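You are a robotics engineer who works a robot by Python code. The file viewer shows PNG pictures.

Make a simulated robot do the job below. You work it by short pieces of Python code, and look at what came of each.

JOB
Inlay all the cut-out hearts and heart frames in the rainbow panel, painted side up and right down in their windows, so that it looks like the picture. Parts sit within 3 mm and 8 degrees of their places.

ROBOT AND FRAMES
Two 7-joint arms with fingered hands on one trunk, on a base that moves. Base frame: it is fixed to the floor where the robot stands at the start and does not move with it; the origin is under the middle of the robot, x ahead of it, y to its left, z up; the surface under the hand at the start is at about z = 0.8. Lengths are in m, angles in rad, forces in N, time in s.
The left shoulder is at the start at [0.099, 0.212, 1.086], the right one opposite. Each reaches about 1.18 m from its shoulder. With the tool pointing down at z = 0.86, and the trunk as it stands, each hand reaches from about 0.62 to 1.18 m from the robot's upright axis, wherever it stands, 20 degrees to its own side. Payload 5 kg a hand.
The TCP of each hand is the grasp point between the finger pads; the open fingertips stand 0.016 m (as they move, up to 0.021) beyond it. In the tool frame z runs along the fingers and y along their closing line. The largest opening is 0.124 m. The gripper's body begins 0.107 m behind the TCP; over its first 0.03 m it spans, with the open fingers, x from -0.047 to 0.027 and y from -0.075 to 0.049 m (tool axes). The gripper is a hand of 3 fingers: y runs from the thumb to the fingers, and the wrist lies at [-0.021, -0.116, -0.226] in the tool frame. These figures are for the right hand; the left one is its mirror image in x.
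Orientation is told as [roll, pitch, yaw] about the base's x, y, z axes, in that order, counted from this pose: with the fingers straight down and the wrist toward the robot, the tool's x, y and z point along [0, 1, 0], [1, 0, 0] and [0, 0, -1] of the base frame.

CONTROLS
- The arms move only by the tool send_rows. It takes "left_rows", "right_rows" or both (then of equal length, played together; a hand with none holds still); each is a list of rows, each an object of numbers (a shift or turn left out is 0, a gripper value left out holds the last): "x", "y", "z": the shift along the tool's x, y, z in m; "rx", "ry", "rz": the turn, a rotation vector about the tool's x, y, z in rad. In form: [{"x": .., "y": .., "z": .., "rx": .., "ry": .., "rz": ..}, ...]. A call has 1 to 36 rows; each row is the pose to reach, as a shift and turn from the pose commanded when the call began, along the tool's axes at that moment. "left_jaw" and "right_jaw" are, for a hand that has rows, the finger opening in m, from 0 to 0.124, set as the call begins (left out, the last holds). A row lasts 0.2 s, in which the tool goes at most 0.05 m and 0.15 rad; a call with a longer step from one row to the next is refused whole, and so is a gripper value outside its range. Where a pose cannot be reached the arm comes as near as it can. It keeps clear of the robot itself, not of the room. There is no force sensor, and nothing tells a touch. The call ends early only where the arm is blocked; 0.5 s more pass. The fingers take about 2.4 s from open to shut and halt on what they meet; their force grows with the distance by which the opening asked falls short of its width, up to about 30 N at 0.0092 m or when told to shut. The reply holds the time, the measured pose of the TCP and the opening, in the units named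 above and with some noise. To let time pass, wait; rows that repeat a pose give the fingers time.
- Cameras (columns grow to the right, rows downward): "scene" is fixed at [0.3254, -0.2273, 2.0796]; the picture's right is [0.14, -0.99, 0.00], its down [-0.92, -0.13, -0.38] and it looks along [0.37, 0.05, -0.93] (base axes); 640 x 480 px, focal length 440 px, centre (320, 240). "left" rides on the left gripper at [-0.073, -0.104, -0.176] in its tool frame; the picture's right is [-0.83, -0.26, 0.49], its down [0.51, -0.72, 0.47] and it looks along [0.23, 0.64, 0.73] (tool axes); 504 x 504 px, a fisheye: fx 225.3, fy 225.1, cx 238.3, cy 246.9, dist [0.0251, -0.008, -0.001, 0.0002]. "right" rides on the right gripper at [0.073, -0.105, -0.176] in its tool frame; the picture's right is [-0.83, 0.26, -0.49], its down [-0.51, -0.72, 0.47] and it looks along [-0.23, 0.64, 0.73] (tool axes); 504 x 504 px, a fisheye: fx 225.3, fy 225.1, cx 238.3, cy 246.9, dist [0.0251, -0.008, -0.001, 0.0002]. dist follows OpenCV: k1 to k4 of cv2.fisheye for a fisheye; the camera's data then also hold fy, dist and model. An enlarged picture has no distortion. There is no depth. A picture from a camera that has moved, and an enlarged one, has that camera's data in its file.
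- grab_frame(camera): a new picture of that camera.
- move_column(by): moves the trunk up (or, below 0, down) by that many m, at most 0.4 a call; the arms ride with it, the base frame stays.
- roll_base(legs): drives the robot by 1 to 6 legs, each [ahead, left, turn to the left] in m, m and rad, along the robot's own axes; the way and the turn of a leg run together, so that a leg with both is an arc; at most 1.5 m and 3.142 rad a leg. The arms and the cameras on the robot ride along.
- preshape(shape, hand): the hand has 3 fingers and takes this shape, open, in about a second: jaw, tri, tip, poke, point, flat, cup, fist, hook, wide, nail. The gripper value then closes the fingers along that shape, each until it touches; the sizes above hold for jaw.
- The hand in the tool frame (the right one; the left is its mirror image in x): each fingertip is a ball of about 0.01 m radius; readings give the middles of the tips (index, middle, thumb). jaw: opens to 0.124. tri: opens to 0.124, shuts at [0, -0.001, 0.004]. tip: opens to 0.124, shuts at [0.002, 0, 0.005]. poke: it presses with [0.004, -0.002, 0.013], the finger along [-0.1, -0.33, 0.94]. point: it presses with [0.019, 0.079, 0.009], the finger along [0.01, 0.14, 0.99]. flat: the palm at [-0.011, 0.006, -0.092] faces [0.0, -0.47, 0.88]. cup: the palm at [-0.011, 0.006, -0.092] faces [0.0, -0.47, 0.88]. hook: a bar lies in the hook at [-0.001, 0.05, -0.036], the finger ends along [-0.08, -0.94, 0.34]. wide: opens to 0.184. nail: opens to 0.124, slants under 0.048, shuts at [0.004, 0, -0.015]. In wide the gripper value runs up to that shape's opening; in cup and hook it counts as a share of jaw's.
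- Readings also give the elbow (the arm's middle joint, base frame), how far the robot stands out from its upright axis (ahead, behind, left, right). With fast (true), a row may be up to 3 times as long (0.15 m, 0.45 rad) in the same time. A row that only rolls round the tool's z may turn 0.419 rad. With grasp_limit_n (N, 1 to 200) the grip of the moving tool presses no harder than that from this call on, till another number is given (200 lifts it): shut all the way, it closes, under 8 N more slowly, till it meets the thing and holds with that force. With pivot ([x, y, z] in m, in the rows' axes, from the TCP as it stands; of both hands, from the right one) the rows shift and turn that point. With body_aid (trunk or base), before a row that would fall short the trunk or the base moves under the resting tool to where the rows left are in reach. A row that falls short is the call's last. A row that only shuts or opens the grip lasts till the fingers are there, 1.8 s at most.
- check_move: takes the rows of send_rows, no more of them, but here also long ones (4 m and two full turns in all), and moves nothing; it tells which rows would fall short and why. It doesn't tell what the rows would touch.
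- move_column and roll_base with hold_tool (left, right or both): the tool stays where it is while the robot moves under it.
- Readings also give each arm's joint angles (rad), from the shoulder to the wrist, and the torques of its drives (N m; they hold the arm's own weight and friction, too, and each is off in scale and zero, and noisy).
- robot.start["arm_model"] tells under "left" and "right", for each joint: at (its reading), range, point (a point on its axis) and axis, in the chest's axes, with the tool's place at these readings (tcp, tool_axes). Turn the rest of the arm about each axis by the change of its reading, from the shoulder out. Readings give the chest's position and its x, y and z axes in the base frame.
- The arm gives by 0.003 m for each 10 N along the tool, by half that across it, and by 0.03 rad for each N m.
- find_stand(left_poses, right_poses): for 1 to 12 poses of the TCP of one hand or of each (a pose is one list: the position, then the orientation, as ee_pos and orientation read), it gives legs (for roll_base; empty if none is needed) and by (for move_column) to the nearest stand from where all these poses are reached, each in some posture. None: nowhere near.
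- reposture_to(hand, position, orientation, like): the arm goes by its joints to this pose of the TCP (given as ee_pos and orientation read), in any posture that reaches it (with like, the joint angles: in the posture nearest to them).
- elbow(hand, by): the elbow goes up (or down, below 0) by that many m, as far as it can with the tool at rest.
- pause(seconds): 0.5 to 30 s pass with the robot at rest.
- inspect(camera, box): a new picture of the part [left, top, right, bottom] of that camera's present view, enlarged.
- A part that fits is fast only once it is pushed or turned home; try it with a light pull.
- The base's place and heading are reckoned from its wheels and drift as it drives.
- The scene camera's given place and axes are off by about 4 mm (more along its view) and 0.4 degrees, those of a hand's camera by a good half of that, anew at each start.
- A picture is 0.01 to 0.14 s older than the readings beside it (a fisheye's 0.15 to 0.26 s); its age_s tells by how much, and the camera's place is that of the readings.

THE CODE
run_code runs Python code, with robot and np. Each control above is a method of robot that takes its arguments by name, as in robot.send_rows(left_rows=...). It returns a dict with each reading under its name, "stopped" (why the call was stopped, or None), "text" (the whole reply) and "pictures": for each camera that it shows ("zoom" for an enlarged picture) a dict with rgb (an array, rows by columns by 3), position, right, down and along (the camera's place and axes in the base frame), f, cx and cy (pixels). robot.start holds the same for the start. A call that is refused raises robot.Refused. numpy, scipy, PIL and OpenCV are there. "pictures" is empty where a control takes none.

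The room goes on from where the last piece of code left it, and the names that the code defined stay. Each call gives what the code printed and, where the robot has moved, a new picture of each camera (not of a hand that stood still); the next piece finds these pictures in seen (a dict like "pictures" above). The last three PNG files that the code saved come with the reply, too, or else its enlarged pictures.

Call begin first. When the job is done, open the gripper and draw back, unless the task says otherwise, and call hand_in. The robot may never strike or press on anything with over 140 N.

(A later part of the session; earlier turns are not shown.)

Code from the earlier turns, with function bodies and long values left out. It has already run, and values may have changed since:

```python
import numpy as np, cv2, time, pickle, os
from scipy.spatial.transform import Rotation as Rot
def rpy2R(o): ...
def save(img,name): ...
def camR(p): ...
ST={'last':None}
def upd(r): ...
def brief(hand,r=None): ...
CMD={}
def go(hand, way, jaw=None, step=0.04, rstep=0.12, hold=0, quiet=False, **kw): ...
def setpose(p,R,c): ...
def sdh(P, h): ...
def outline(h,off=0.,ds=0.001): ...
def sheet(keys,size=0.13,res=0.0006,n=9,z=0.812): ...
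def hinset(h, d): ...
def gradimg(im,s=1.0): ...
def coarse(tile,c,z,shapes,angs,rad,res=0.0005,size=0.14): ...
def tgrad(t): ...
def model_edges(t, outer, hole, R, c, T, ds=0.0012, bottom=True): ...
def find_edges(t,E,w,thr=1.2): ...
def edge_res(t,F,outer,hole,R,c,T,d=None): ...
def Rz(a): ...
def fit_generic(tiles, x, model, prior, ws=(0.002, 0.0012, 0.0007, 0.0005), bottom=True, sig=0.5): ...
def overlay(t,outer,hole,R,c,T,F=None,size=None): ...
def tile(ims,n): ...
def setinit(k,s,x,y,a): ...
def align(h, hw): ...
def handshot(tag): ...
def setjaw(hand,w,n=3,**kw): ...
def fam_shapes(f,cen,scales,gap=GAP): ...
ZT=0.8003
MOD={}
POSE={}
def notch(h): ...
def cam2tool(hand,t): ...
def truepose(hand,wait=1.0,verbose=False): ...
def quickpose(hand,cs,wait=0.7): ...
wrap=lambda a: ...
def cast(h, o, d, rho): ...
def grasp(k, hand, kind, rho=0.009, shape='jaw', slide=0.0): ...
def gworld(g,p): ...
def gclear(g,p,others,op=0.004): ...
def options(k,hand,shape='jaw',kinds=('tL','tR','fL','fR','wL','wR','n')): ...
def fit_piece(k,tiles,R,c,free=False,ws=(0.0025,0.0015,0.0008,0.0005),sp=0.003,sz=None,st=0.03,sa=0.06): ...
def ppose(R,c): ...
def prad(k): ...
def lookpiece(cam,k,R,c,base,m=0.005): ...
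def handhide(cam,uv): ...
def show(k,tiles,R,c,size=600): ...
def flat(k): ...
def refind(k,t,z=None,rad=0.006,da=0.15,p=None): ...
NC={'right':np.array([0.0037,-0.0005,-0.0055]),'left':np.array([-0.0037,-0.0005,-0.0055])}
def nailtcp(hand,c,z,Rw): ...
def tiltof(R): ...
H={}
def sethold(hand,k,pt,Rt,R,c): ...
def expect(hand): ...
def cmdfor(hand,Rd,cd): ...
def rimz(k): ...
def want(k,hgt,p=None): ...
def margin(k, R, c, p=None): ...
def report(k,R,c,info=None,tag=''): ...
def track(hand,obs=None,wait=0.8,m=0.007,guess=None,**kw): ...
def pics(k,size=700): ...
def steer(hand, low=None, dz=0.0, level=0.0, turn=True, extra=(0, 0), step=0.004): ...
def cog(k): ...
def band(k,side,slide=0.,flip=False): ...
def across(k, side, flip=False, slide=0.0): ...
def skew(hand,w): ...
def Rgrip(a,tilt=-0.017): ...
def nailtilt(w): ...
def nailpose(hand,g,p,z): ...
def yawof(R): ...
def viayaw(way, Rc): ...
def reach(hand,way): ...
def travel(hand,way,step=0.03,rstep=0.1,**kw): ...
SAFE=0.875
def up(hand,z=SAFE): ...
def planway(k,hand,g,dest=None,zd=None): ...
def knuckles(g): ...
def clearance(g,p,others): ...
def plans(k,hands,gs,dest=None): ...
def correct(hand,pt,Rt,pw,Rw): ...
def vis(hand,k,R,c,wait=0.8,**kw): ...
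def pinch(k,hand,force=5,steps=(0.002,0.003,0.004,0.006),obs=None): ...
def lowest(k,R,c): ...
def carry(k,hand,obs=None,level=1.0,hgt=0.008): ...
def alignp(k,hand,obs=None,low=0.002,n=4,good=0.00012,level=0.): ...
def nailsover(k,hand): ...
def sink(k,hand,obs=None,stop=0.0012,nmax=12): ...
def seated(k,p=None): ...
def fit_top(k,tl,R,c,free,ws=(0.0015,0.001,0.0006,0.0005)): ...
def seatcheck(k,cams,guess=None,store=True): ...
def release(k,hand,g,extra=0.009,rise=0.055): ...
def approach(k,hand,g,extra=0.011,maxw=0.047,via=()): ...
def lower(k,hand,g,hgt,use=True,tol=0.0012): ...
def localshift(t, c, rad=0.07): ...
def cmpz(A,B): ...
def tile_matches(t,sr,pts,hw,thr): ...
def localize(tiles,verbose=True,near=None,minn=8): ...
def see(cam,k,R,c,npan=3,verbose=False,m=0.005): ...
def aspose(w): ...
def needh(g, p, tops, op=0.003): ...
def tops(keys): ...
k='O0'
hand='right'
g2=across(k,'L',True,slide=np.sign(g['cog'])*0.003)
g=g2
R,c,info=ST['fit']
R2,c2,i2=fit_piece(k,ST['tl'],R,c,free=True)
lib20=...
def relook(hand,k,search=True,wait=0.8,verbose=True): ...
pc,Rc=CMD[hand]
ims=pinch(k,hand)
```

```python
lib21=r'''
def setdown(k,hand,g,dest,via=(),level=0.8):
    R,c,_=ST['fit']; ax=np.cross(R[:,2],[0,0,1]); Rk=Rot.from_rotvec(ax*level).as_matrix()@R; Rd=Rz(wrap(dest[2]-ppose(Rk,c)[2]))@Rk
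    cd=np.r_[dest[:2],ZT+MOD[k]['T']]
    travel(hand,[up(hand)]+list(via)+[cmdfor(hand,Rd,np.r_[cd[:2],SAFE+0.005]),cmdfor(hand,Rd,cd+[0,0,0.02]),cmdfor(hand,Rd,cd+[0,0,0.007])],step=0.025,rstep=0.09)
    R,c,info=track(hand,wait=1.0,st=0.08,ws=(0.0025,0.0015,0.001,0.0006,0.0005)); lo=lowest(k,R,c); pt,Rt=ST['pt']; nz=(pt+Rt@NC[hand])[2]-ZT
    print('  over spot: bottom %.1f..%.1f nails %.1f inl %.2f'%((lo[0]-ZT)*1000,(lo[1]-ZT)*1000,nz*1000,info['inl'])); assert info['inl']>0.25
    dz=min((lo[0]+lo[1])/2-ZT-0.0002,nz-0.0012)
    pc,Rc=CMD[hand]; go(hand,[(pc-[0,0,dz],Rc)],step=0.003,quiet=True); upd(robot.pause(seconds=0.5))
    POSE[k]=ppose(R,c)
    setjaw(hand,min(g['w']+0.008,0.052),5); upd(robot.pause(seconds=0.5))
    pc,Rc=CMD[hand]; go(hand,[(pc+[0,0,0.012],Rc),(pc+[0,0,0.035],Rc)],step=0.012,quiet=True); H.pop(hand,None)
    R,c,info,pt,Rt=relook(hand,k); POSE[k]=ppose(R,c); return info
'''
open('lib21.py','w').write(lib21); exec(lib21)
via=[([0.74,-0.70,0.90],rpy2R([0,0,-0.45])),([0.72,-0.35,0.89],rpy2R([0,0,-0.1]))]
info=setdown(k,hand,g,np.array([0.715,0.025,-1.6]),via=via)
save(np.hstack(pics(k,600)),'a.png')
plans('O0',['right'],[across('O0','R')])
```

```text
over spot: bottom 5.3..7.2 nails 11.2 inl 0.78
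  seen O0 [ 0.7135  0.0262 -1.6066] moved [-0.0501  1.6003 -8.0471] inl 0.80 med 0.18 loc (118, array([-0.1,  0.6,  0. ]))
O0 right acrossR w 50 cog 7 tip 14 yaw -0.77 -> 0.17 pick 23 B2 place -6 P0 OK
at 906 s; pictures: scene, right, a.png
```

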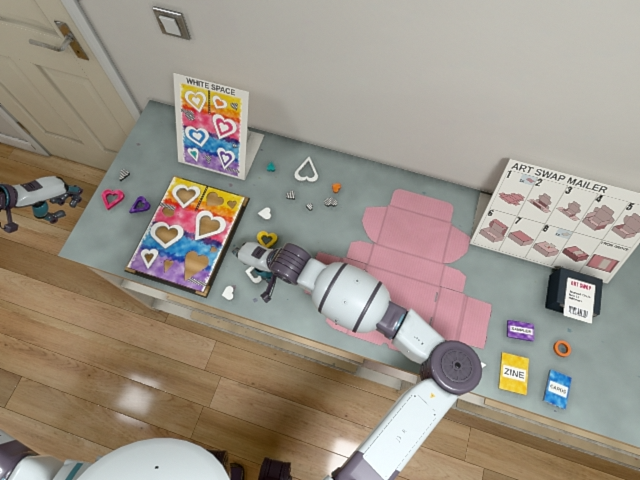

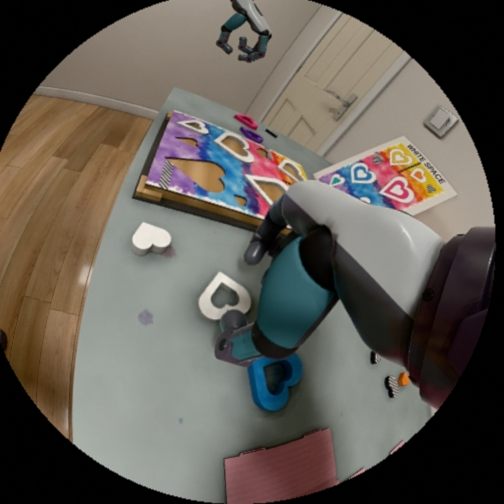

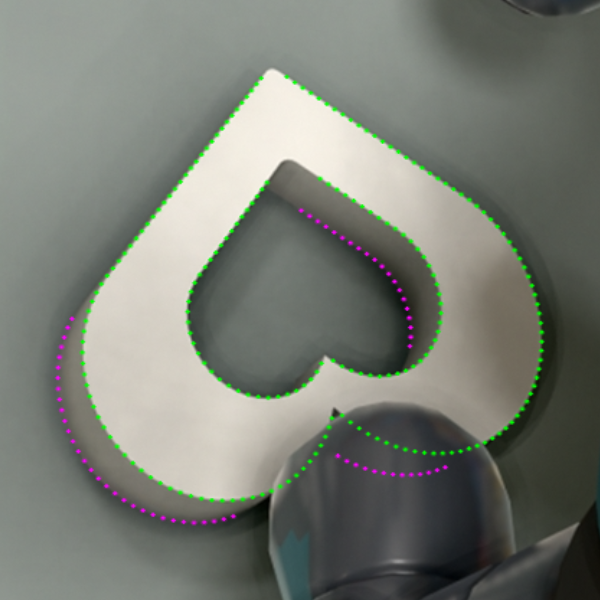

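```python
w_=[([0.90,0.50,0.91],rpy2R([0,0,-0.6]))]; print(reach('left',w_))
travel('left',w_)
g=across(k,'R'); g=across(k,'R',slide=np.sign(g['cog'])*0.003); print(g['cog'])
info=approach(k,hand,g,maxw=0.050); assert info['inl']>0.4
lower(k,hand,g,0.0042,tol=0.0009)
ims=pinch(k,hand)
save(np.hstack(ims),'a.png')
```

```text
(True, 'every row is in reach')
0.004405027553652455
  seen O0 [ 0.7134  0.0261 -1.6073] moved [-0.0677 -0.091  -0.6269] inl 0.72 med 0.16 loc (17, array([-0.4, -0.3,  0.9]))
  at 14.9 nails off [-0.0049 -0.716   0.6627] part moved [0.3662 0.3239 0.5539] inl 0.72 grip 0.0507
  at 4.2 nails off [-0.0358  0.4745 -0.4755] part moved [-0.1466 -0.5458  0.7625] inl 0.72 grip 0.0507
  height fix 0.10
  seen O0 [ 0.7145  0.025  -1.5944] moved [ 1.0598 -1.1177 12.8929] inl 0.66 med 0.33 loc None
  grip 0.0405 [[0.0042, 0.0302, -0.0151], [-0.0132, -0.0041, -0.068], [0.0031, -0.0321, -0.016]]
  lift: nails 6.0 bottom 0.2..1.4 tilt(tool x,y) [0.003 0.045] in hand [-0.  -4.9 -8.4] inl 0.66 grip 0.04
  lift: nails 6.9 bottom 1.0..3.1 tilt(tool x,y) [0.02 0.05] in hand [ 0.1 -5.1 -8.7] inl 0.67 grip 0.0401
  lift: nails 10.9 bottom 4.8..6.9 tilt(tool x,y) [0.02 0.05] in hand [ 0.1 -5.  -8.5] inl 0.67 grip 0.0401
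  lift: nails 19.4 bottom 19.0..25.0 tilt(tool x,y) [0.036 0.128] in hand [  5.5  -9.5 -16.7] inl 0.26 grip 0.0391
at 924 s; pictures: scene, right, left, a.png
```

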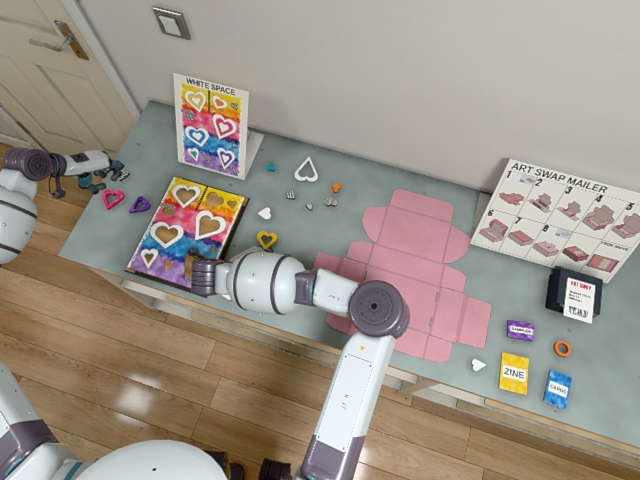

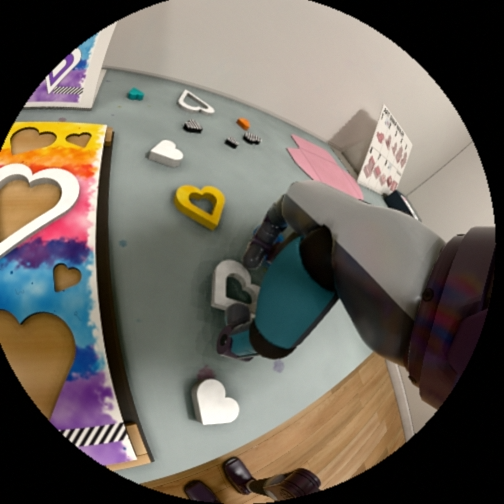

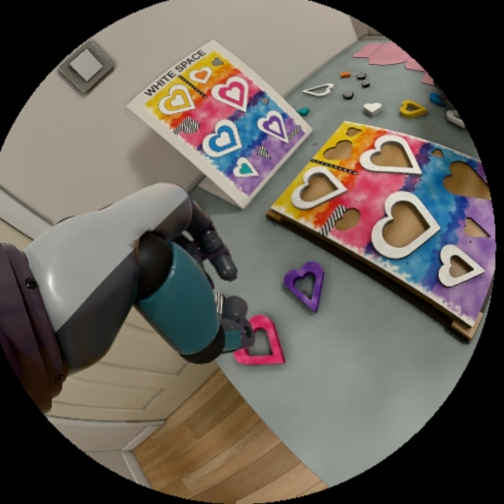

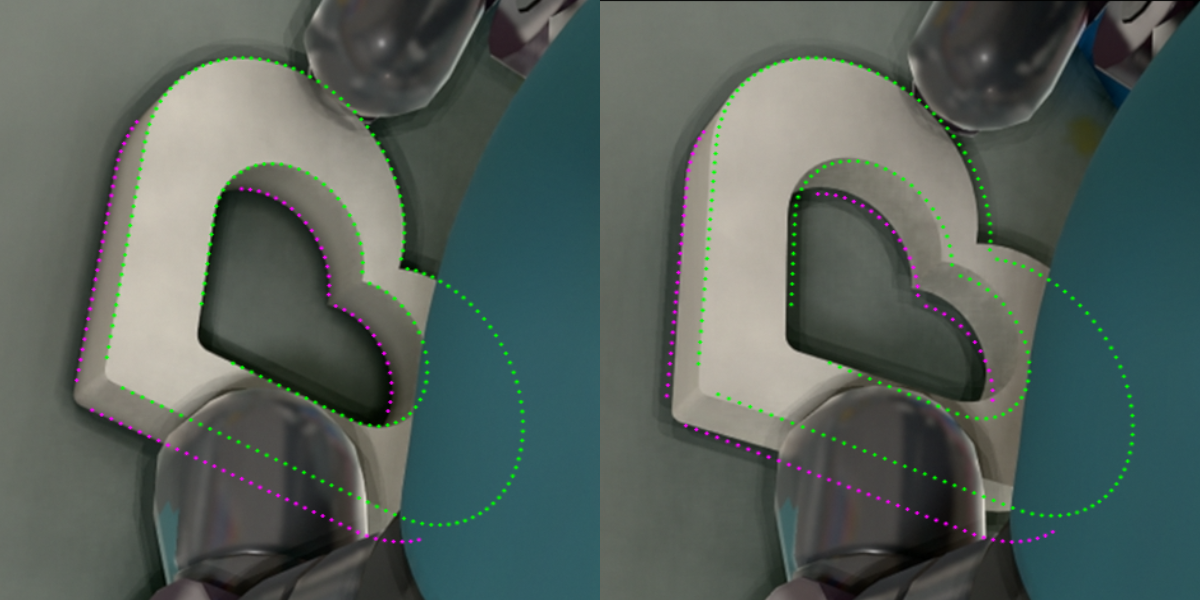

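```python
lib22=r'''
def reacquire(k,tl,R,c,da=0.15,rad=0.004,tilts=((0,0),)):
    best=None
    for a in np.arange(-da,da+1e-6,0.05):
        bb=coarse(tl[0],c,c[2],[[h for h in (MOD[k]['outer'],MOD[k]['hole']) if h is not None]],ppose(R,c)[2]+a+np.array([-0.02,0,0.02]),rad,res=0.0004,size=0.16)[0]
        for tx,ty in tilts:
            R1=Rot.from_rotvec([tx,ty,0]).as_matrix()@Rz(bb[4]-ppose(R,c)[2])@R; c1=np.array([bb[2],bb[3],c[2]])
            R2,c2,info=fit_piece(k,tl,R1,c1,free=True,st=0.05,sz=0.001,ws=(0.0012,0.0008,0.0005))
            if best is None or info['inl']>best[2]['inl']: best=(R2,c2,info)
    return best
_track=track
def track(hand,obs=None,**kw):
    old=dict(H[hand]); prev=ST.get('goodinl',{}).get((H[hand]['k'],obs))
    R,c,info=_track(hand,obs,**kw); k=H[hand]['k']; pt,Rt=ST['pt']
    jump=np.linalg.norm(H[hand]['c']-old['c'])
    if info['inl']<0.3 or jump>0.004 or (prev and info['inl']<0.7*prev):
        R2,c2,i2=reacquire(k,ST['tl'],Rt@old['R'],pt+Rt@old['c']); print('  reacquired: inl %.2f -> %.2f'%(info['inl'],i2['inl']))
        if i2['inl']>info['inl']: R,c,info=R2,c2,i2; sethold(hand,k,pt,Rt,R,c); ST['fit']=(R,c,info)
    ST.setdefault('goodinl',{})[(k,obs)]=info['inl']
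    return R,c,info
'''
open('lib22.py','w').write(lib22); exec(lib22)
H[hand]['c']=np.array([0.0001,-0.005,-0.0085]); pt,Rt=ST['pt']
H[hand]['R']=Rt.T@Rz(ppose(*ST['fit'][:2])[2])
for i in range(3):
    R,c,info=track(hand,wait=2.0); pt,Rt=ST['pt']
    print(ST['last']['time_s'],'in hand',H[hand]['c']*1000,'yaw rel %.3f'%wrap(ppose(R,c)[2]-yawof(Rt)),'tilt',(Rt.T@R[:,2])[:2],'inl %.2f'%info['inl'],ST['last']['right_grip_width'],ST['last']['right_fingertips'])
save(np.hstack(pics(k,700)),'a.png')
```

```text
reacquired: inl 0.12 -> 0.73
926.0 in hand [ 3.2782 -3.5836 -7.652 ] yaw rel -0.672 tilt [0.067  0.0736] inl 0.73 0.0386 [[0.0038, 0.0292, -0.0141], [-0.0132, -0.0041, -0.068], [0.0019, -0.0311, -0.0172]]
928.0 in hand [ 3.9346 -4.3703 -7.3088] yaw rel -0.688 tilt [0.0611 0.0442] inl 0.74 0.0382 [[0.0038, 0.0292, -0.0141], [-0.0132, -0.0041, -0.068], [0.0031, -0.0309, -0.0166]]
930.0 in hand [ 3.9499 -4.5005 -7.4856] yaw rel -0.688 tilt [0.0615 0.0444] inl 0.73 0.0382 [[0.0038, 0.0292, -0.0141], [-0.0132, -0.0041, -0.068], [0.0031, -0.0309, -0.0166]]
at 930 s; pictures: scene, a.png
```

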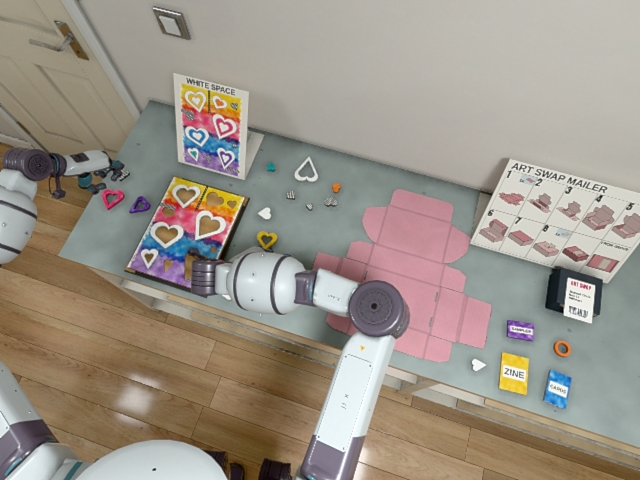

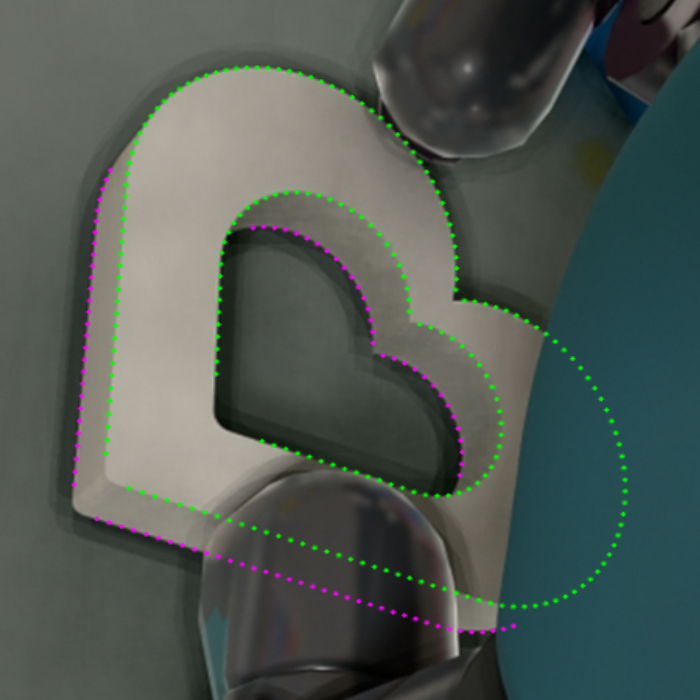

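```python
R,c,_=ST['fit']; lo=lowest(k,R,c); print(lo)
pc,Rc=CMD[hand]; go(hand,[(pc-[0,0,(lo[0]+lo[1])/2-ZT-0.0005],Rc)],step=0.004,quiet=True); upd(robot.pause(seconds=0.5)); POSE[k]=ppose(R,c)
setjaw(hand,0.050,5); upd(robot.pause(seconds=0.5))
pc,Rc=CMD[hand]; go(hand,[(pc+[0,0,0.012],Rc),(pc+[0,0,0.025],Rc)],step=0.012,quiet=True); H.pop(hand,None)
R,c,info,pt,Rt=relook(hand,k); assert info['inl']>0.5; POSE[k]=ppose(R,c)
g=across(k,'R'); g=across(k,'R',slide=-np.sign(g['cog'])*0.0005)
lower(k,hand,g,0.0042,tol=0.0009)
ims=pinch(k,hand,force=4)
R,c,info=track(hand,wait=3.0); print(H[hand]['c']*1000,info['inl'],ST['last']['right_grip_width'])
save(np.hstack(ims+pics(k,600)),'a.png')
```

```text
(np.float64(0.8118104455992085), np.float64(0.8157409200676975))
  seen O0 [ 0.7174  0.0274 -1.4808] moved [-0.842  -1.1748 14.9541] inl 0.81 med 0.15 loc (16, array([-0.3, -0.1, -0.5]))
  at 14.9 nails off [-0.2595  0.0888 -0.9664] part moved [0.0872 0.0071 0.177 ] inl 0.70 grip 0.0498
  at 4.2 nails off [-0.3758  0.5845  1.0271] part moved [0.067  0.0012 0.3878] inl 0.65 grip 0.0498
  at 4.2 nails off [ 0.7683 -0.1329  0.5644] part moved [ 0.0113 -0.0278 -0.1349] inl 0.64 grip 0.0498
  seen O0 [ 0.7179  0.0269 -1.4844] moved [ 0.5792 -0.5328 -3.6174] inl 0.59 med 0.18 loc (38, array([-2. , -0.4,  0.3]))
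  grip 0.0405 [[0.0039, 0.0297, -0.0143], [-0.0128, -0.0042, -0.0656], [0.0031, -0.0324, -0.0171]]
  lift: nails 6.8 bottom 0.2..2.7 tilt(tool x,y) [0.041 0.033] in hand [-4.  -5.3 -8. ] inl 0.59 grip 0.0401
  lift: nails 10.0 bottom 3.6..6.2 tilt(tool x,y) [0.041 0.034] in hand [-3.9 -5.4 -8.3] inl 0.58 grip 0.0401
  lift: nails 13.6 bottom 6.9..9.6 tilt(tool x,y) [0.042 0.034] in hand [-4.  -5.3 -8.1] inl 0.59 grip 0.0401
  lift: nails 20.1 bottom 13.5..16.2 tilt(tool x,y) [0.043 0.032] in hand [-4.  -5.3 -8.1] inl 0.58 grip 0.0401
[-3.9667 -5.335  -8.1416] 0.5782747603833865 0.0401
at 951 s; pictures: scene, right, a.png
```

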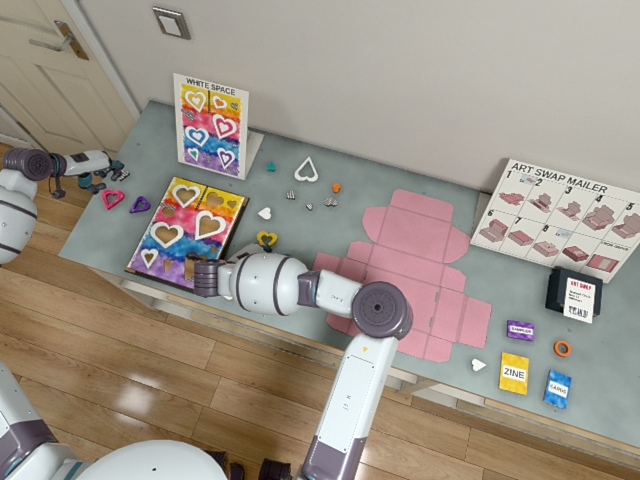

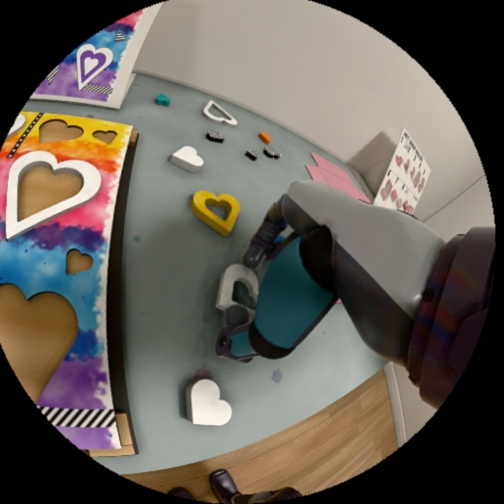

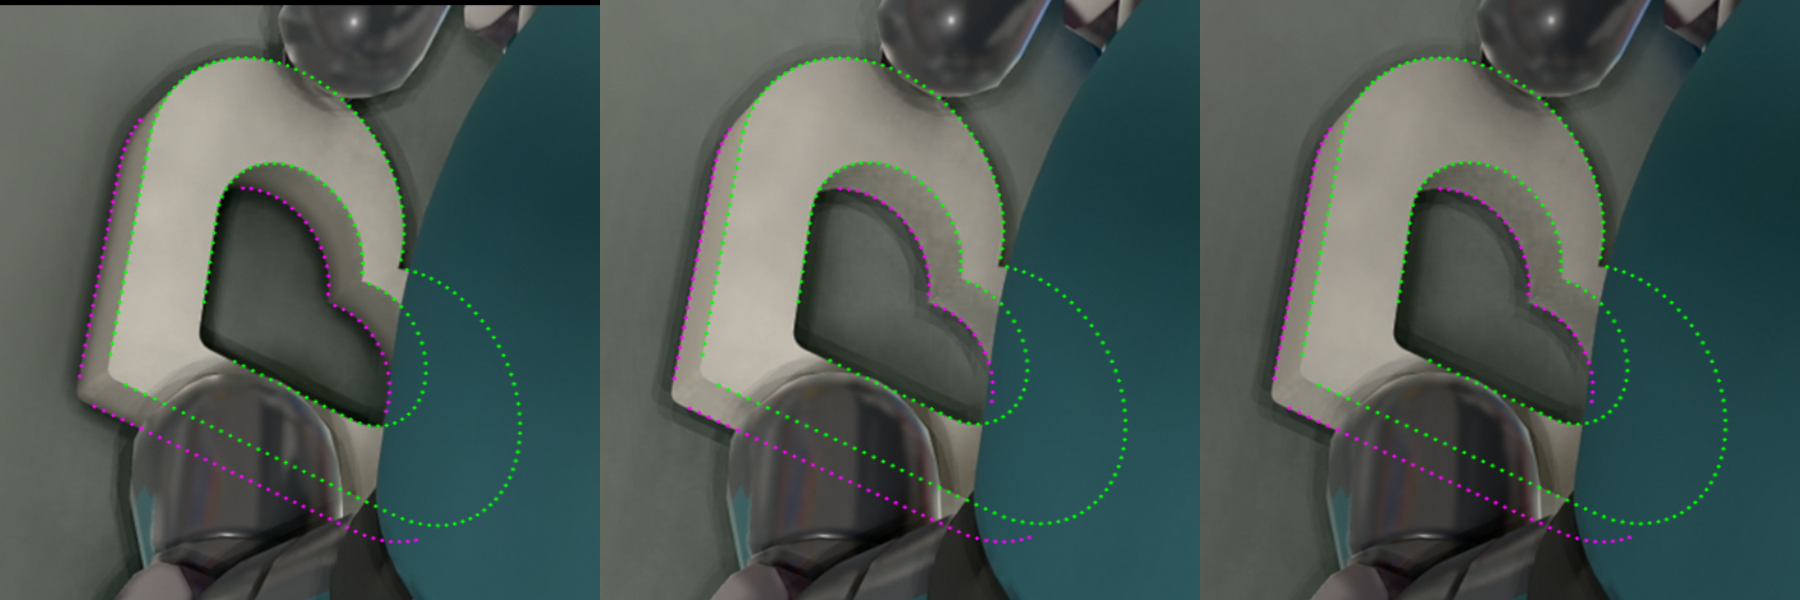

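```python
carry(k,hand,obs='left',level=0.5)
ok=alignp(k,hand,'left',low=0.0015,n=6)
if ok: print(sink(k,hand,'left',stop=0.0028))
save(np.hstack(pics(k,700)),'a.png')
```

```text
over O0 err mm -0.17 -1.10 turn -5.2 tilt -2 57 margin -0.65 bottom 6.23..9.59 inl 0.71 med 0.15
  align O0 err mm -0.12 0.16 turn 3.0 tilt -4 58 margin 0.30 bottom 0.69..4.11 inl 0.71 med 0.14
  sink nails 5.2 cmd 1.7 O0 err mm -0.16 0.13 turn 2.8 tilt -4 59 margin 0.30 bottom -1.40..2.07 inl 0.65 med 0.13
  sink nails 3.5 cmd 1.5 O0 err mm -0.43 0.33 turn 3.7 tilt 5 64 margin 0.04 bottom -3.29..0.56 inl 0.61 med 0.12
  sink nails 2.6 cmd 1.3 O0 err mm -0.50 0.28 turn 0.7 tilt 17 36 margin 0.01 bottom -3.56..-1.07 inl 0.62 med 0.12
True
at 963 s; pictures: scene, right, a.png
```

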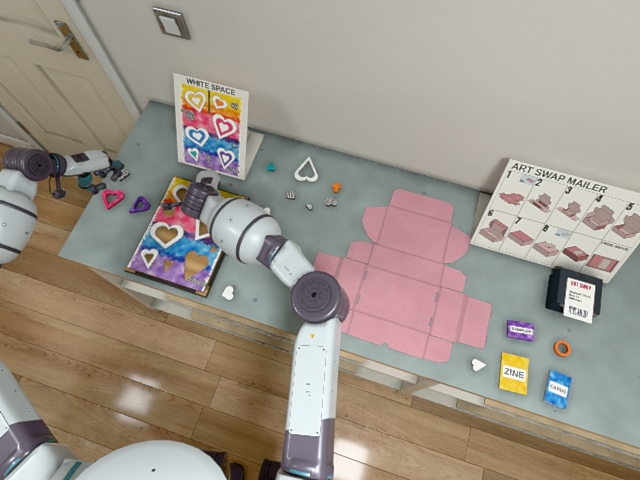

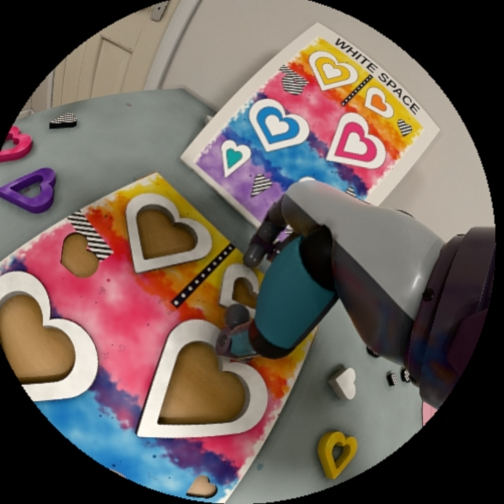

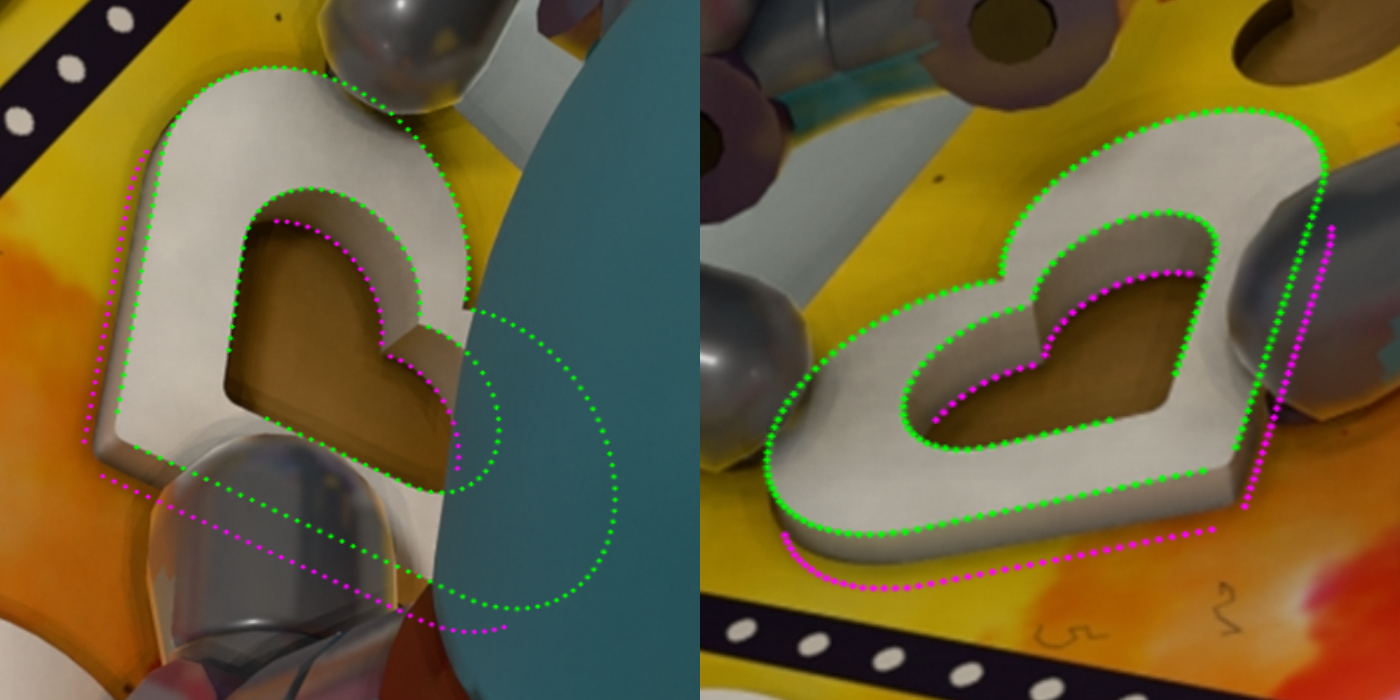

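```python
release(k,hand,g)
print(seatcheck(k,['right','left']),POSE[k])
travel(hand,[up(hand,0.90),([0.80,-0.10,0.91],rpy2R([0,0,0.0]))]); upd(robot.pause(seconds=0.5))
ims=[]
for kk in ('O0','P0','Y0','B0'):
    print(seatcheck(kk,['scene','left','right']),POSE[kk]); ims+=pics(kk,450)[:1]
save(np.hstack(ims),'a.png')
def bandlobe(k,side,flip=False,slide=0.):
    hh=MOD[k]['hole']; P,N=outline(MOD[k]['outer'],0,0.002); n=N[0] if side=='L' else N[-1]; tg=np.array([-n[1],n[0]])
    cc,r=(hh[3:5],hh[5]) if side=='L' else (hh[0:2],hh[2])
    g=band(k,side,slide=(cc-cog(k))@tg+slide,flip=flip); g['cog']=(cog(k)-cc)@tg-slide; g['fromtip']=abs((hh[6:8]-cc)@tg+0); g['free']=(hh[6:8]-cc)@n+r; g['r']=r
    return g
for kk,hs in (('B1',['right']),('Y1',['right']),('P1',['left']),('V1',['left'])):
    for s in 'LR':
        gg=bandlobe(kk,s); print(kk,s,'free %.0f r %.1f'%(gg['free']*1000,gg['r']*1000),'outer across %.1f'%(across(kk,s)['w']*1000)); plans(kk,hs,[gg])
```

```text
seat O0 err mm -0.26 0.34 turn 5.4 tilt -2 0 margin -0.01 bottom -3.94..-3.85 inl 0.85 med 0.10
  over the floor 0.06..0.15 mm ['right', 'left']
True [ 0.9324  0.2021 -0.6579]
  seat O0 err mm -0.26 0.36 turn 4.6 tilt -2 1 margin -0.01 bottom -3.92..-3.83 inl 0.99 med 0.13
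  over the floor 0.07..0.17 mm ['scene', 'left', 'right']
True [ 0.9324  0.2021 -0.6581]
  seat P0 err mm 0.08 -0.60 turn 7.5 tilt -0 0 margin -0.13 bottom -3.93..-3.93 inl 1.00 med 0.11
  over the floor 0.07..0.07 mm ['scene', 'left', 'right']
True [ 0.8372  0.1993 -0.4336]
  seat Y0 err mm -0.35 -0.34 turn -3.6 tilt -2 -1 margin -0.10 bottom -3.97..-3.79 inl 1.00 med 0.11
  over the floor 0.02..0.21 mm ['scene', 'left', 'right']
True [0.9339 0.2958 0.08  ]
  seat B0 err mm 0.13 -0.12 turn -8.6 tilt 0 0 margin 0.09 bottom -3.92..-3.88 inl 0.81 med 0.11
  over the floor 0.08..0.12 mm ['scene', 'left', 'right']
True [0.7928 0.3204 0.1556]
B1 L free 34 r 11.2 outer across 57.2
B1 right bandL w 9 cog -8 tip 7 yaw -1.48 -> -0.57 pick 56 Y1 place -0 T0 OK
B1 R free 38 r 12.3 outer across 64.1
B1 right bandR w 11 cog 5 tip 8 yaw -0.09 -> 0.82 pick 71 Y1 place 47 T0 OK
Y1 L free 32 r 9.5 outer across 54.8
Y1 right bandL w 8 cog -5 tip 12 yaw -0.78 -> -0.72 pick 61 P2 place 50 O0 right hand would fall short: row 5, 6 (row 5: joint 2 at its end (1 is at the shoulder); short by 0.029 m and 0.0 rad; no clear po
Y1 R free 33 r 10.9 outer across 56.1
Y1 right bandR w 9 cog 4 tip 13 yaw 0.88 -> 0.94 pick 13 B1 place 21 P0 OK
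P1 L free 38 r 12.2 outer across 65.6
P1 left bandL w 10 cog -4 tip 20 yaw -0.93 -> -1.37 pick 57 S4 place 15 B0 OK
P1 R free 37 r 10.9 outer across 63.7
P1 left bandR w 9 cog 5 tip 18 yaw 0.90 -> 0.47 pick 24 V1 place 55 O0 OK
V1 L free 30 r 9.6 outer across 50.8
V1 left bandL w 7 cog -1 tip 24 yaw -1.80 -> -1.35 pick 9 P1 place 65 T0 OK
V1 R free 31 r 8.2 outer across 52.2
V1 left bandR w 8 cog 2 tip 24 yaw 0.33 -> 0.78 pick 57 P1 place 61 P0 OK
at 972 s; pictures: scene, right, a.png
```

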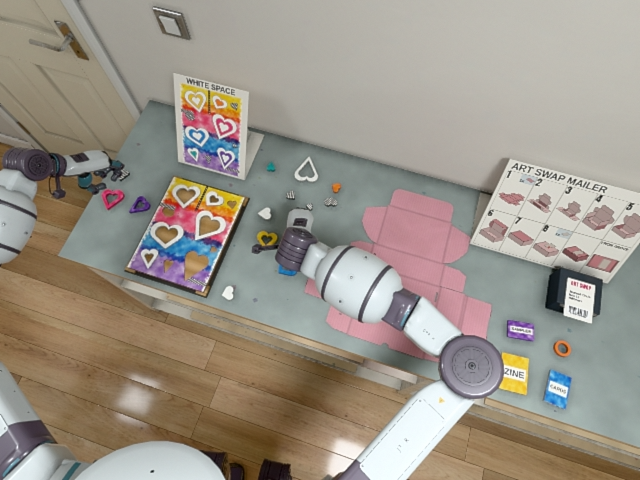

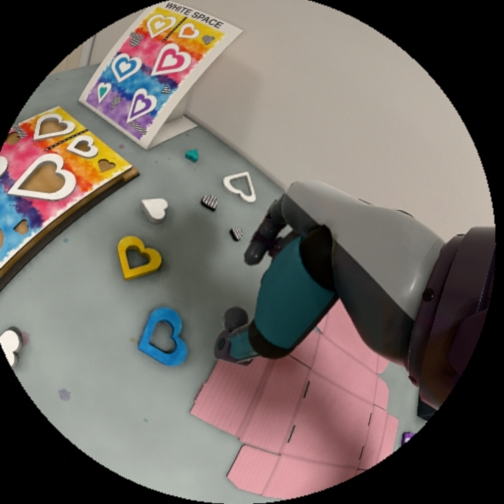

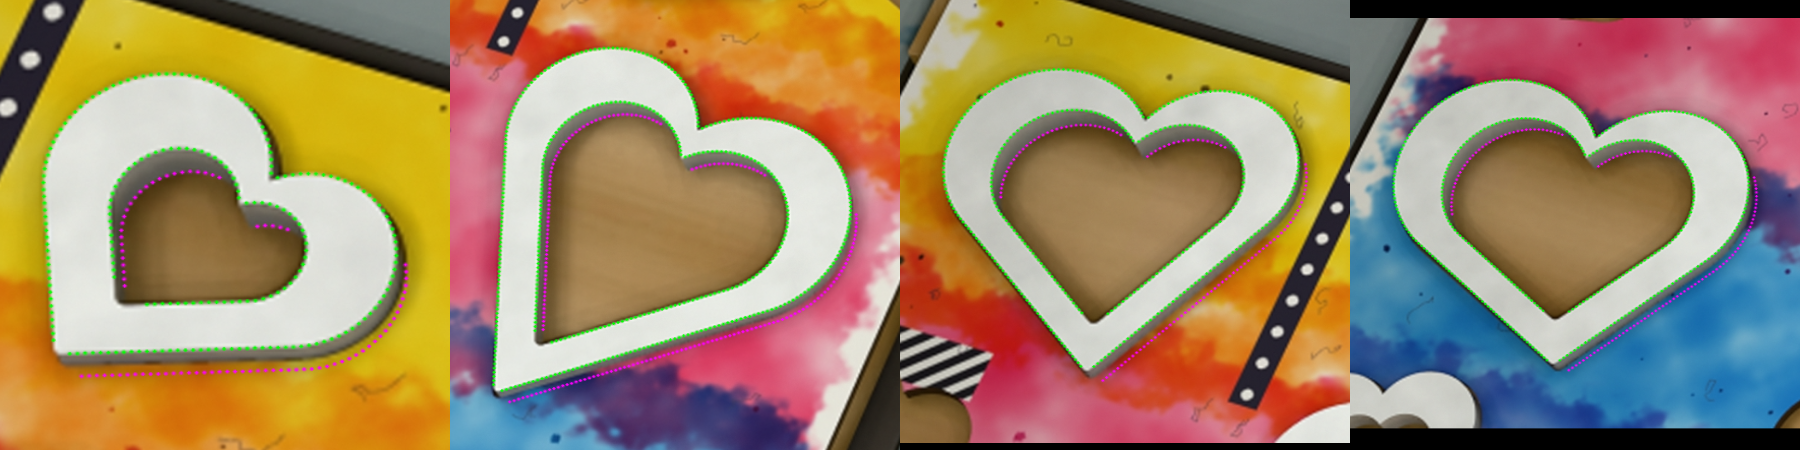

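```python
def fingerfit(k,g,gap=0.003,inner=True):
    # least nail height over the table for the finger inside the hole; gap: wall to ball front
    y=g['y']; x=np.array([-y[1],y[0]]); d,l=np.meshgrid(np.arange(0,0.06,0.0005),np.arange(-0.012,0.0121,0.0005)); d=d.ravel(); l=l.ravel()
    under=np.full(len(d),1.)
    for s in np.linspace(0,1,23):
        dc=gap+0.010+0.022*s; zc=0.0103+0.0062*s; r=0.0098+0.0004*s; q=r*r-(d-dc)**2-l*l
        under=np.minimum(under,np.where(q>0,zc-np.sqrt(np.maximum(q,0)),1))
    L=g['c']+y*(g['w']/2+d)[:,None]+x*l[:,None]; ins=(sdh(L,MOD[k]['outer'])<0)&(sdh(L,MOD[k]['hole'])>0)
    return MOD[k]['T']-under[ins].min()
for kk in ('B1','Y1','P1','V1'):
    for s in 'LR':
        sg=np.sign(bandlobe(kk,s)['cog'])
        print(kk,s,[('%d:'%(sl*1000),'%.1f'%(fingerfit(kk,bandlobe(kk,s,slide=sg*sl),0.001)*1000)) for sl in (-0.001,0,0.001,0.002,0.003,0.004)])
```

```text
B1 L [('-1:', '5.9'), ('0:', '4.7'), ('1:', '4.8'), ('2:', '4.8'), ('3:', '4.9'), ('4:', '5.0')]
B1 R [('-1:', '4.8'), ('0:', '3.4'), ('1:', '3.5'), ('2:', '3.6'), ('3:', '3.7'), ('4:', '3.9')]
Y1 L [('-1:', '5.1'), ('0:', '5.1'), ('1:', '5.1'), ('2:', '5.2'), ('3:', '5.3'), ('4:', '6.1')]
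Y1 R [('-1:', '4.9'), ('0:', '4.9'), ('1:', '4.9'), ('2:', '5.0'), ('3:', '5.1'), ('4:', '5.5')]
P1 L [('-1:', '3.0'), ('0:', '3.0'), ('1:', '3.0'), ('2:', '3.2'), ('3:', '3.3'), ('4:', '4.3')]
P1 R [('-1:', '3.6'), ('0:', '3.6'), ('1:', '3.6'), ('2:', '3.7'), ('3:', '3.9'), ('4:', '4.2')]
V1 L [('-1:', '5.7'), ('0:', '5.7'), ('1:', '5.7'), ('2:', '6.3'), ('3:', '7.2'), ('4:', '7.9')]
V1 R [('-1:', '5.5'), ('0:', '5.5'), ('1:', '5.5'), ('2:', '6.4'), ('3:', '7.1'), ('4:', '7.6')]
at 972 s; pictures: none, as the robot has not moved
```

```python
k='B1'; hand='right'; sg=np.sign(bandlobe(k,'R')['cog']); g=bandlobe(k,'R',slide=sg*0.0018)
info=approach(k,hand,g,extra=0.005); assert info['inl']>0.3
lower(k,hand,g,0.0055,tol=0.0009); ims=pics(k,600)
ims+=pinch(k,hand,force=5)
save(np.hstack(ims),'a.png')
```

```text
seen B1 [ 0.7505 -0.0666 -0.7549] moved [ 0.2271 -0.6039  0.6576] inl 0.67 med 0.26 loc (44, array([-1.4, -1.1, -0.9]))
  at 17.9 nails off [ 1.8656 -0.9945 -1.7571] part moved [-0.1449  0.0664  0.1088] inl 0.61 grip 0.0168
  at 17.9 nails off [-0.8075  1.9253 -0.4392] part moved [-0.1124 -0.0735  0.3281] inl 0.58 grip 0.0168
  at 17.9 nails off [-0.5344 -0.2399 -0.4436] part moved [-0.0825 -0.0559 -0.5709] inl 0.61 grip 0.0168
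  at 5.5 nails off [ 0.728  -0.6335  0.5948] part moved [ 0.146   0.359  -1.4543] inl 0.57 grip 0.0168
  seen B1 [ 0.7499 -0.0667 -0.7604] moved [-0.6391 -0.0709 -5.5534] inl 0.53 med 0.25 loc (44, array([-1.1, -0.1,  0.2]))
  grip 0.0036 [[0.0066, 0.0111, -0.0143], [-0.012, -0.0038, -0.0686], [0.0029, -0.0147, -0.0164]]
  lift: nails 8.0 bottom 0.1..1.4 tilt(tool x,y) [0.014 0.059] in hand [ 4.8 19.9 -7.9] inl 0.53 grip 0.003
  lift: nails 11.6 bottom 1.9..7.6 tilt(tool x,y) [0.089 0.047] in hand [ 5.1 19.6 -7.9] inl 0.53 grip 0.0027
  lift: nails 15.9 bottom 6.1..11.9 tilt(tool x,y) [0.089 0.048] in hand [ 5.1 19.5 -8. ] inl 0.54 grip 0.0027
  lift: nails 21.0 bottom 11.2..17.0 tilt(tool x,y) [0.09  0.048] in hand [ 5.1 19.6 -7.9] inl 0.52 grip 0.0027
at 991 s; pictures: scene, right, a.png
```

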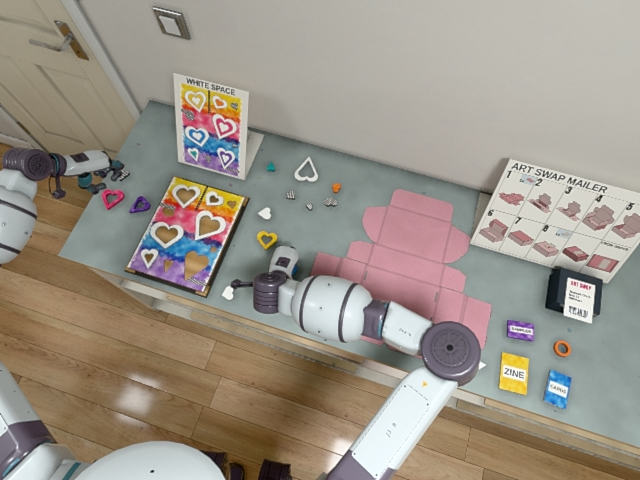

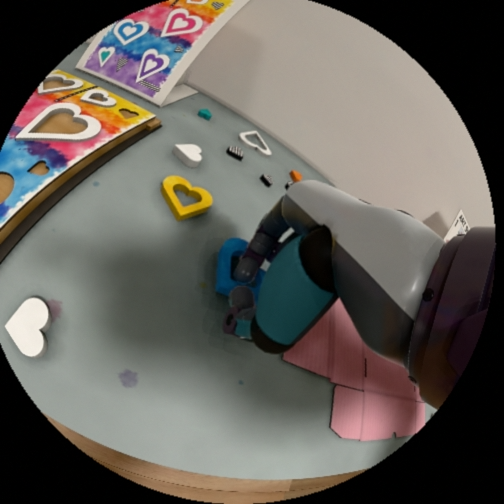

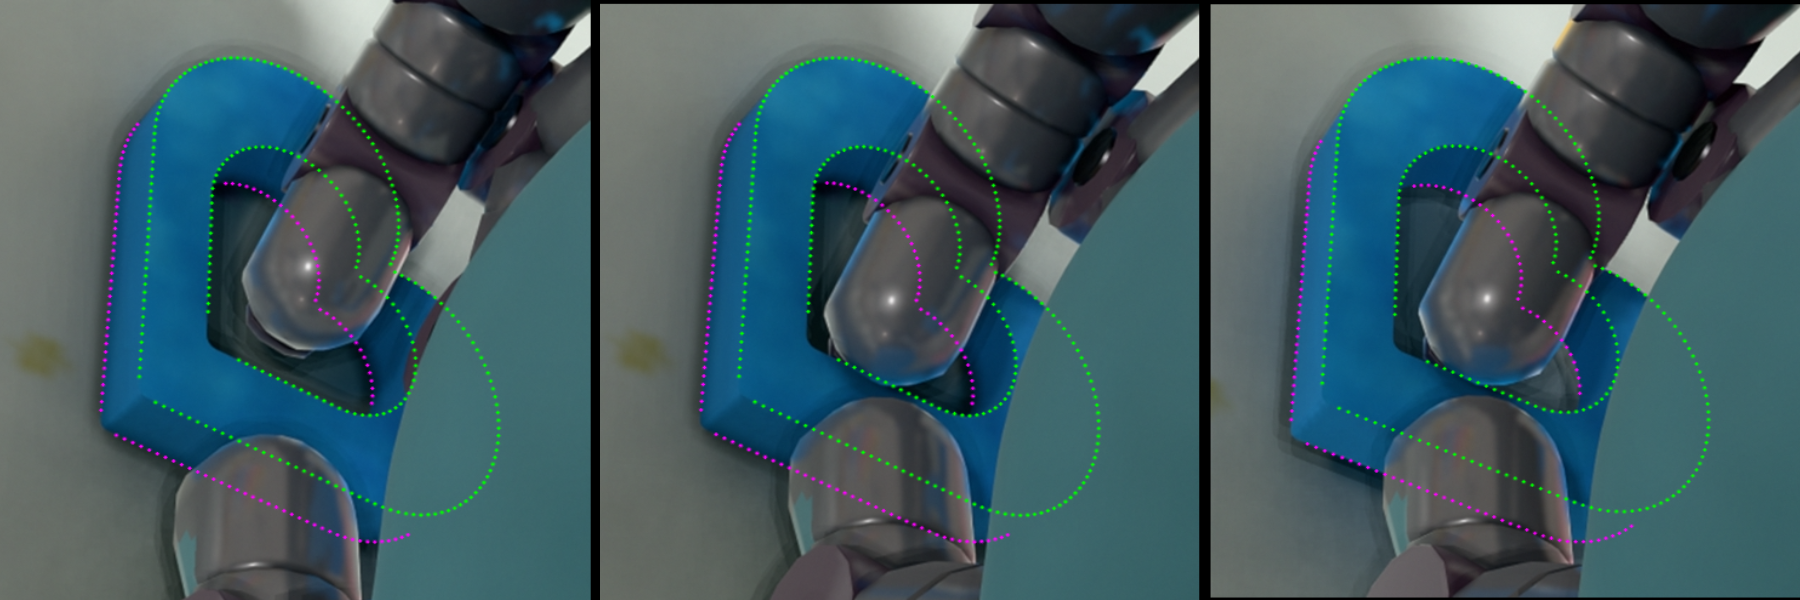

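```python
carry(k,hand,obs='left',level=0.85); brief(hand)
ok=alignp(k,hand,'left',low=0.0015,n=6); ims=pics(k,600)
if ok: print(sink(k,hand,'left',stop=0.0018))
save(np.hstack(ims[-1:]+pics(k,600)),'a.png')
```

```text
over B1 err mm -1.10 -1.41 turn 8.3 tilt -46 29 margin -1.42 bottom 6.23..9.36 inl 0.58 med 0.30
right t 997.1 pos [0.7811, 0.3032, 0.8352] ori [0.078, -0.047, 0.738] grip 0.0029 q [2.239, 0.098, -1.773, 1.438, -1.925, 0.798, -2.316] stopped None
  align B1 err mm 0.31 -0.08 turn -0.3 tilt -44 29 margin 0.15 bottom 1.38..4.44 inl 0.58 med 0.20
  sink nails 8.5 cmd 1.0 B1 err mm 0.37 -0.09 turn 1.1 tilt -47 29 margin 0.12 bottom -0.74..2.40 inl 0.53 med 0.41
  sink nails 6.5 cmd 1.0 B1 err mm 0.43 -0.16 turn 2.1 tilt -52 31 margin 0.05 bottom -2.98..0.50 inl 0.54 med 0.35
  sink nails 4.1 cmd 1.4 B1 err mm 0.97 -0.09 turn 24.1 tilt -118 32 margin -0.67 bottom -6.65..0.48 inl 0.49 med 0.27
  sink nails 3.1 cmd 1.4 B1 err mm 1.08 -0.24 turn 26.1 tilt -140 46 margin -0.69 bottom -8.22..0.37 inl 0.51 med 0.30
  sink nails 3.1 cmd 0.3 B1 err mm 1.03 -0.18 turn 25.0 tilt -137 47 margin -0.63 bottom -8.10..0.34 inl 0.49 med 0.30
  sink nails 1.5 cmd 1.0 B1 err mm 0.61 0.02 turn 18.5 tilt -82 3 margin -0.38 bottom -8.10..-3.39 inl 0.44 med 0.28
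True
at 1006 s; pictures: scene, right, a.png
```

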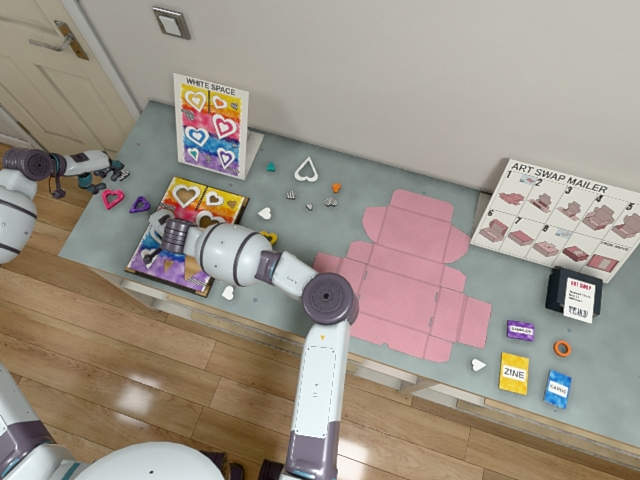

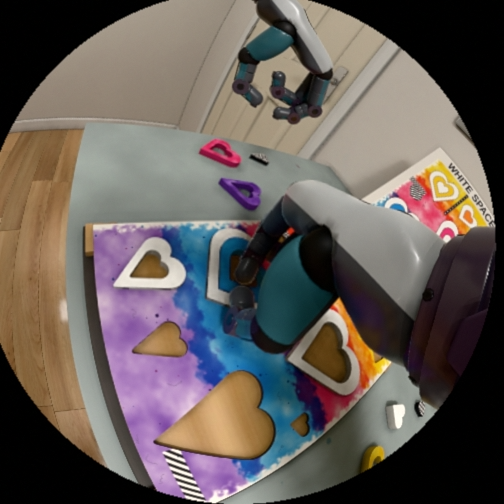

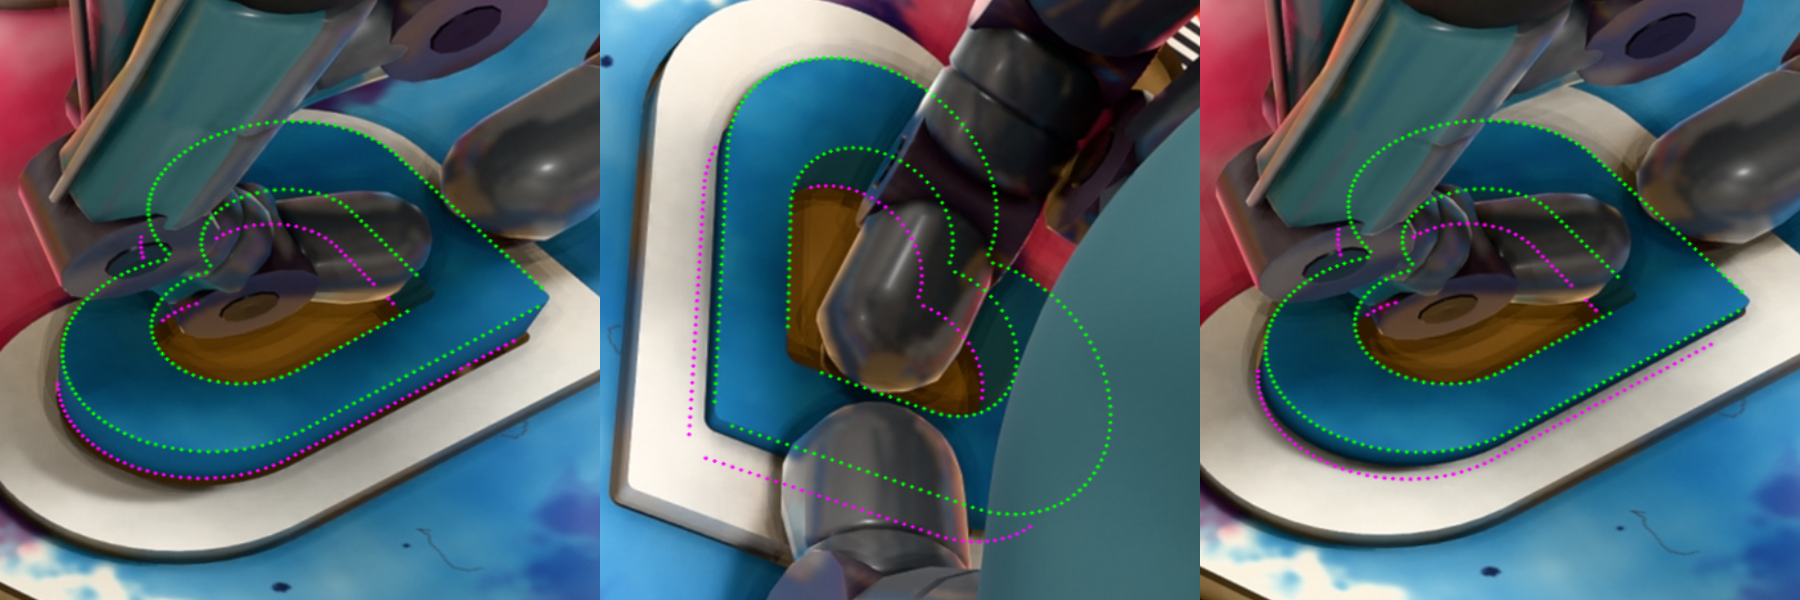

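```python
release(k,hand,g,extra=0.004)
print(seatcheck(k,['right','left']),POSE[k]); ims=pics(k,600)
print(seatcheck('B0',['right','left'],store=False))
save(np.hstack(ims),'a.png')
```

```text
seat B1 err mm 0.25 0.00 turn -0.3 tilt 3 -2 margin 0.22 bottom -8.06..-7.83 inl 0.85 med 0.24
  over the floor -0.16..0.07 mm ['right', 'left']
True [0.793  0.3204 0.1558]
  seat B0 err mm 0.43 -0.09 turn 0.7 tilt 0 0 margin 0.01 bottom -3.93..-3.88 inl 0.67 med 0.12
  over the floor 0.07..0.12 mm ['right', 'left']
True
at 1011 s; pictures: scene, right, a.png
```

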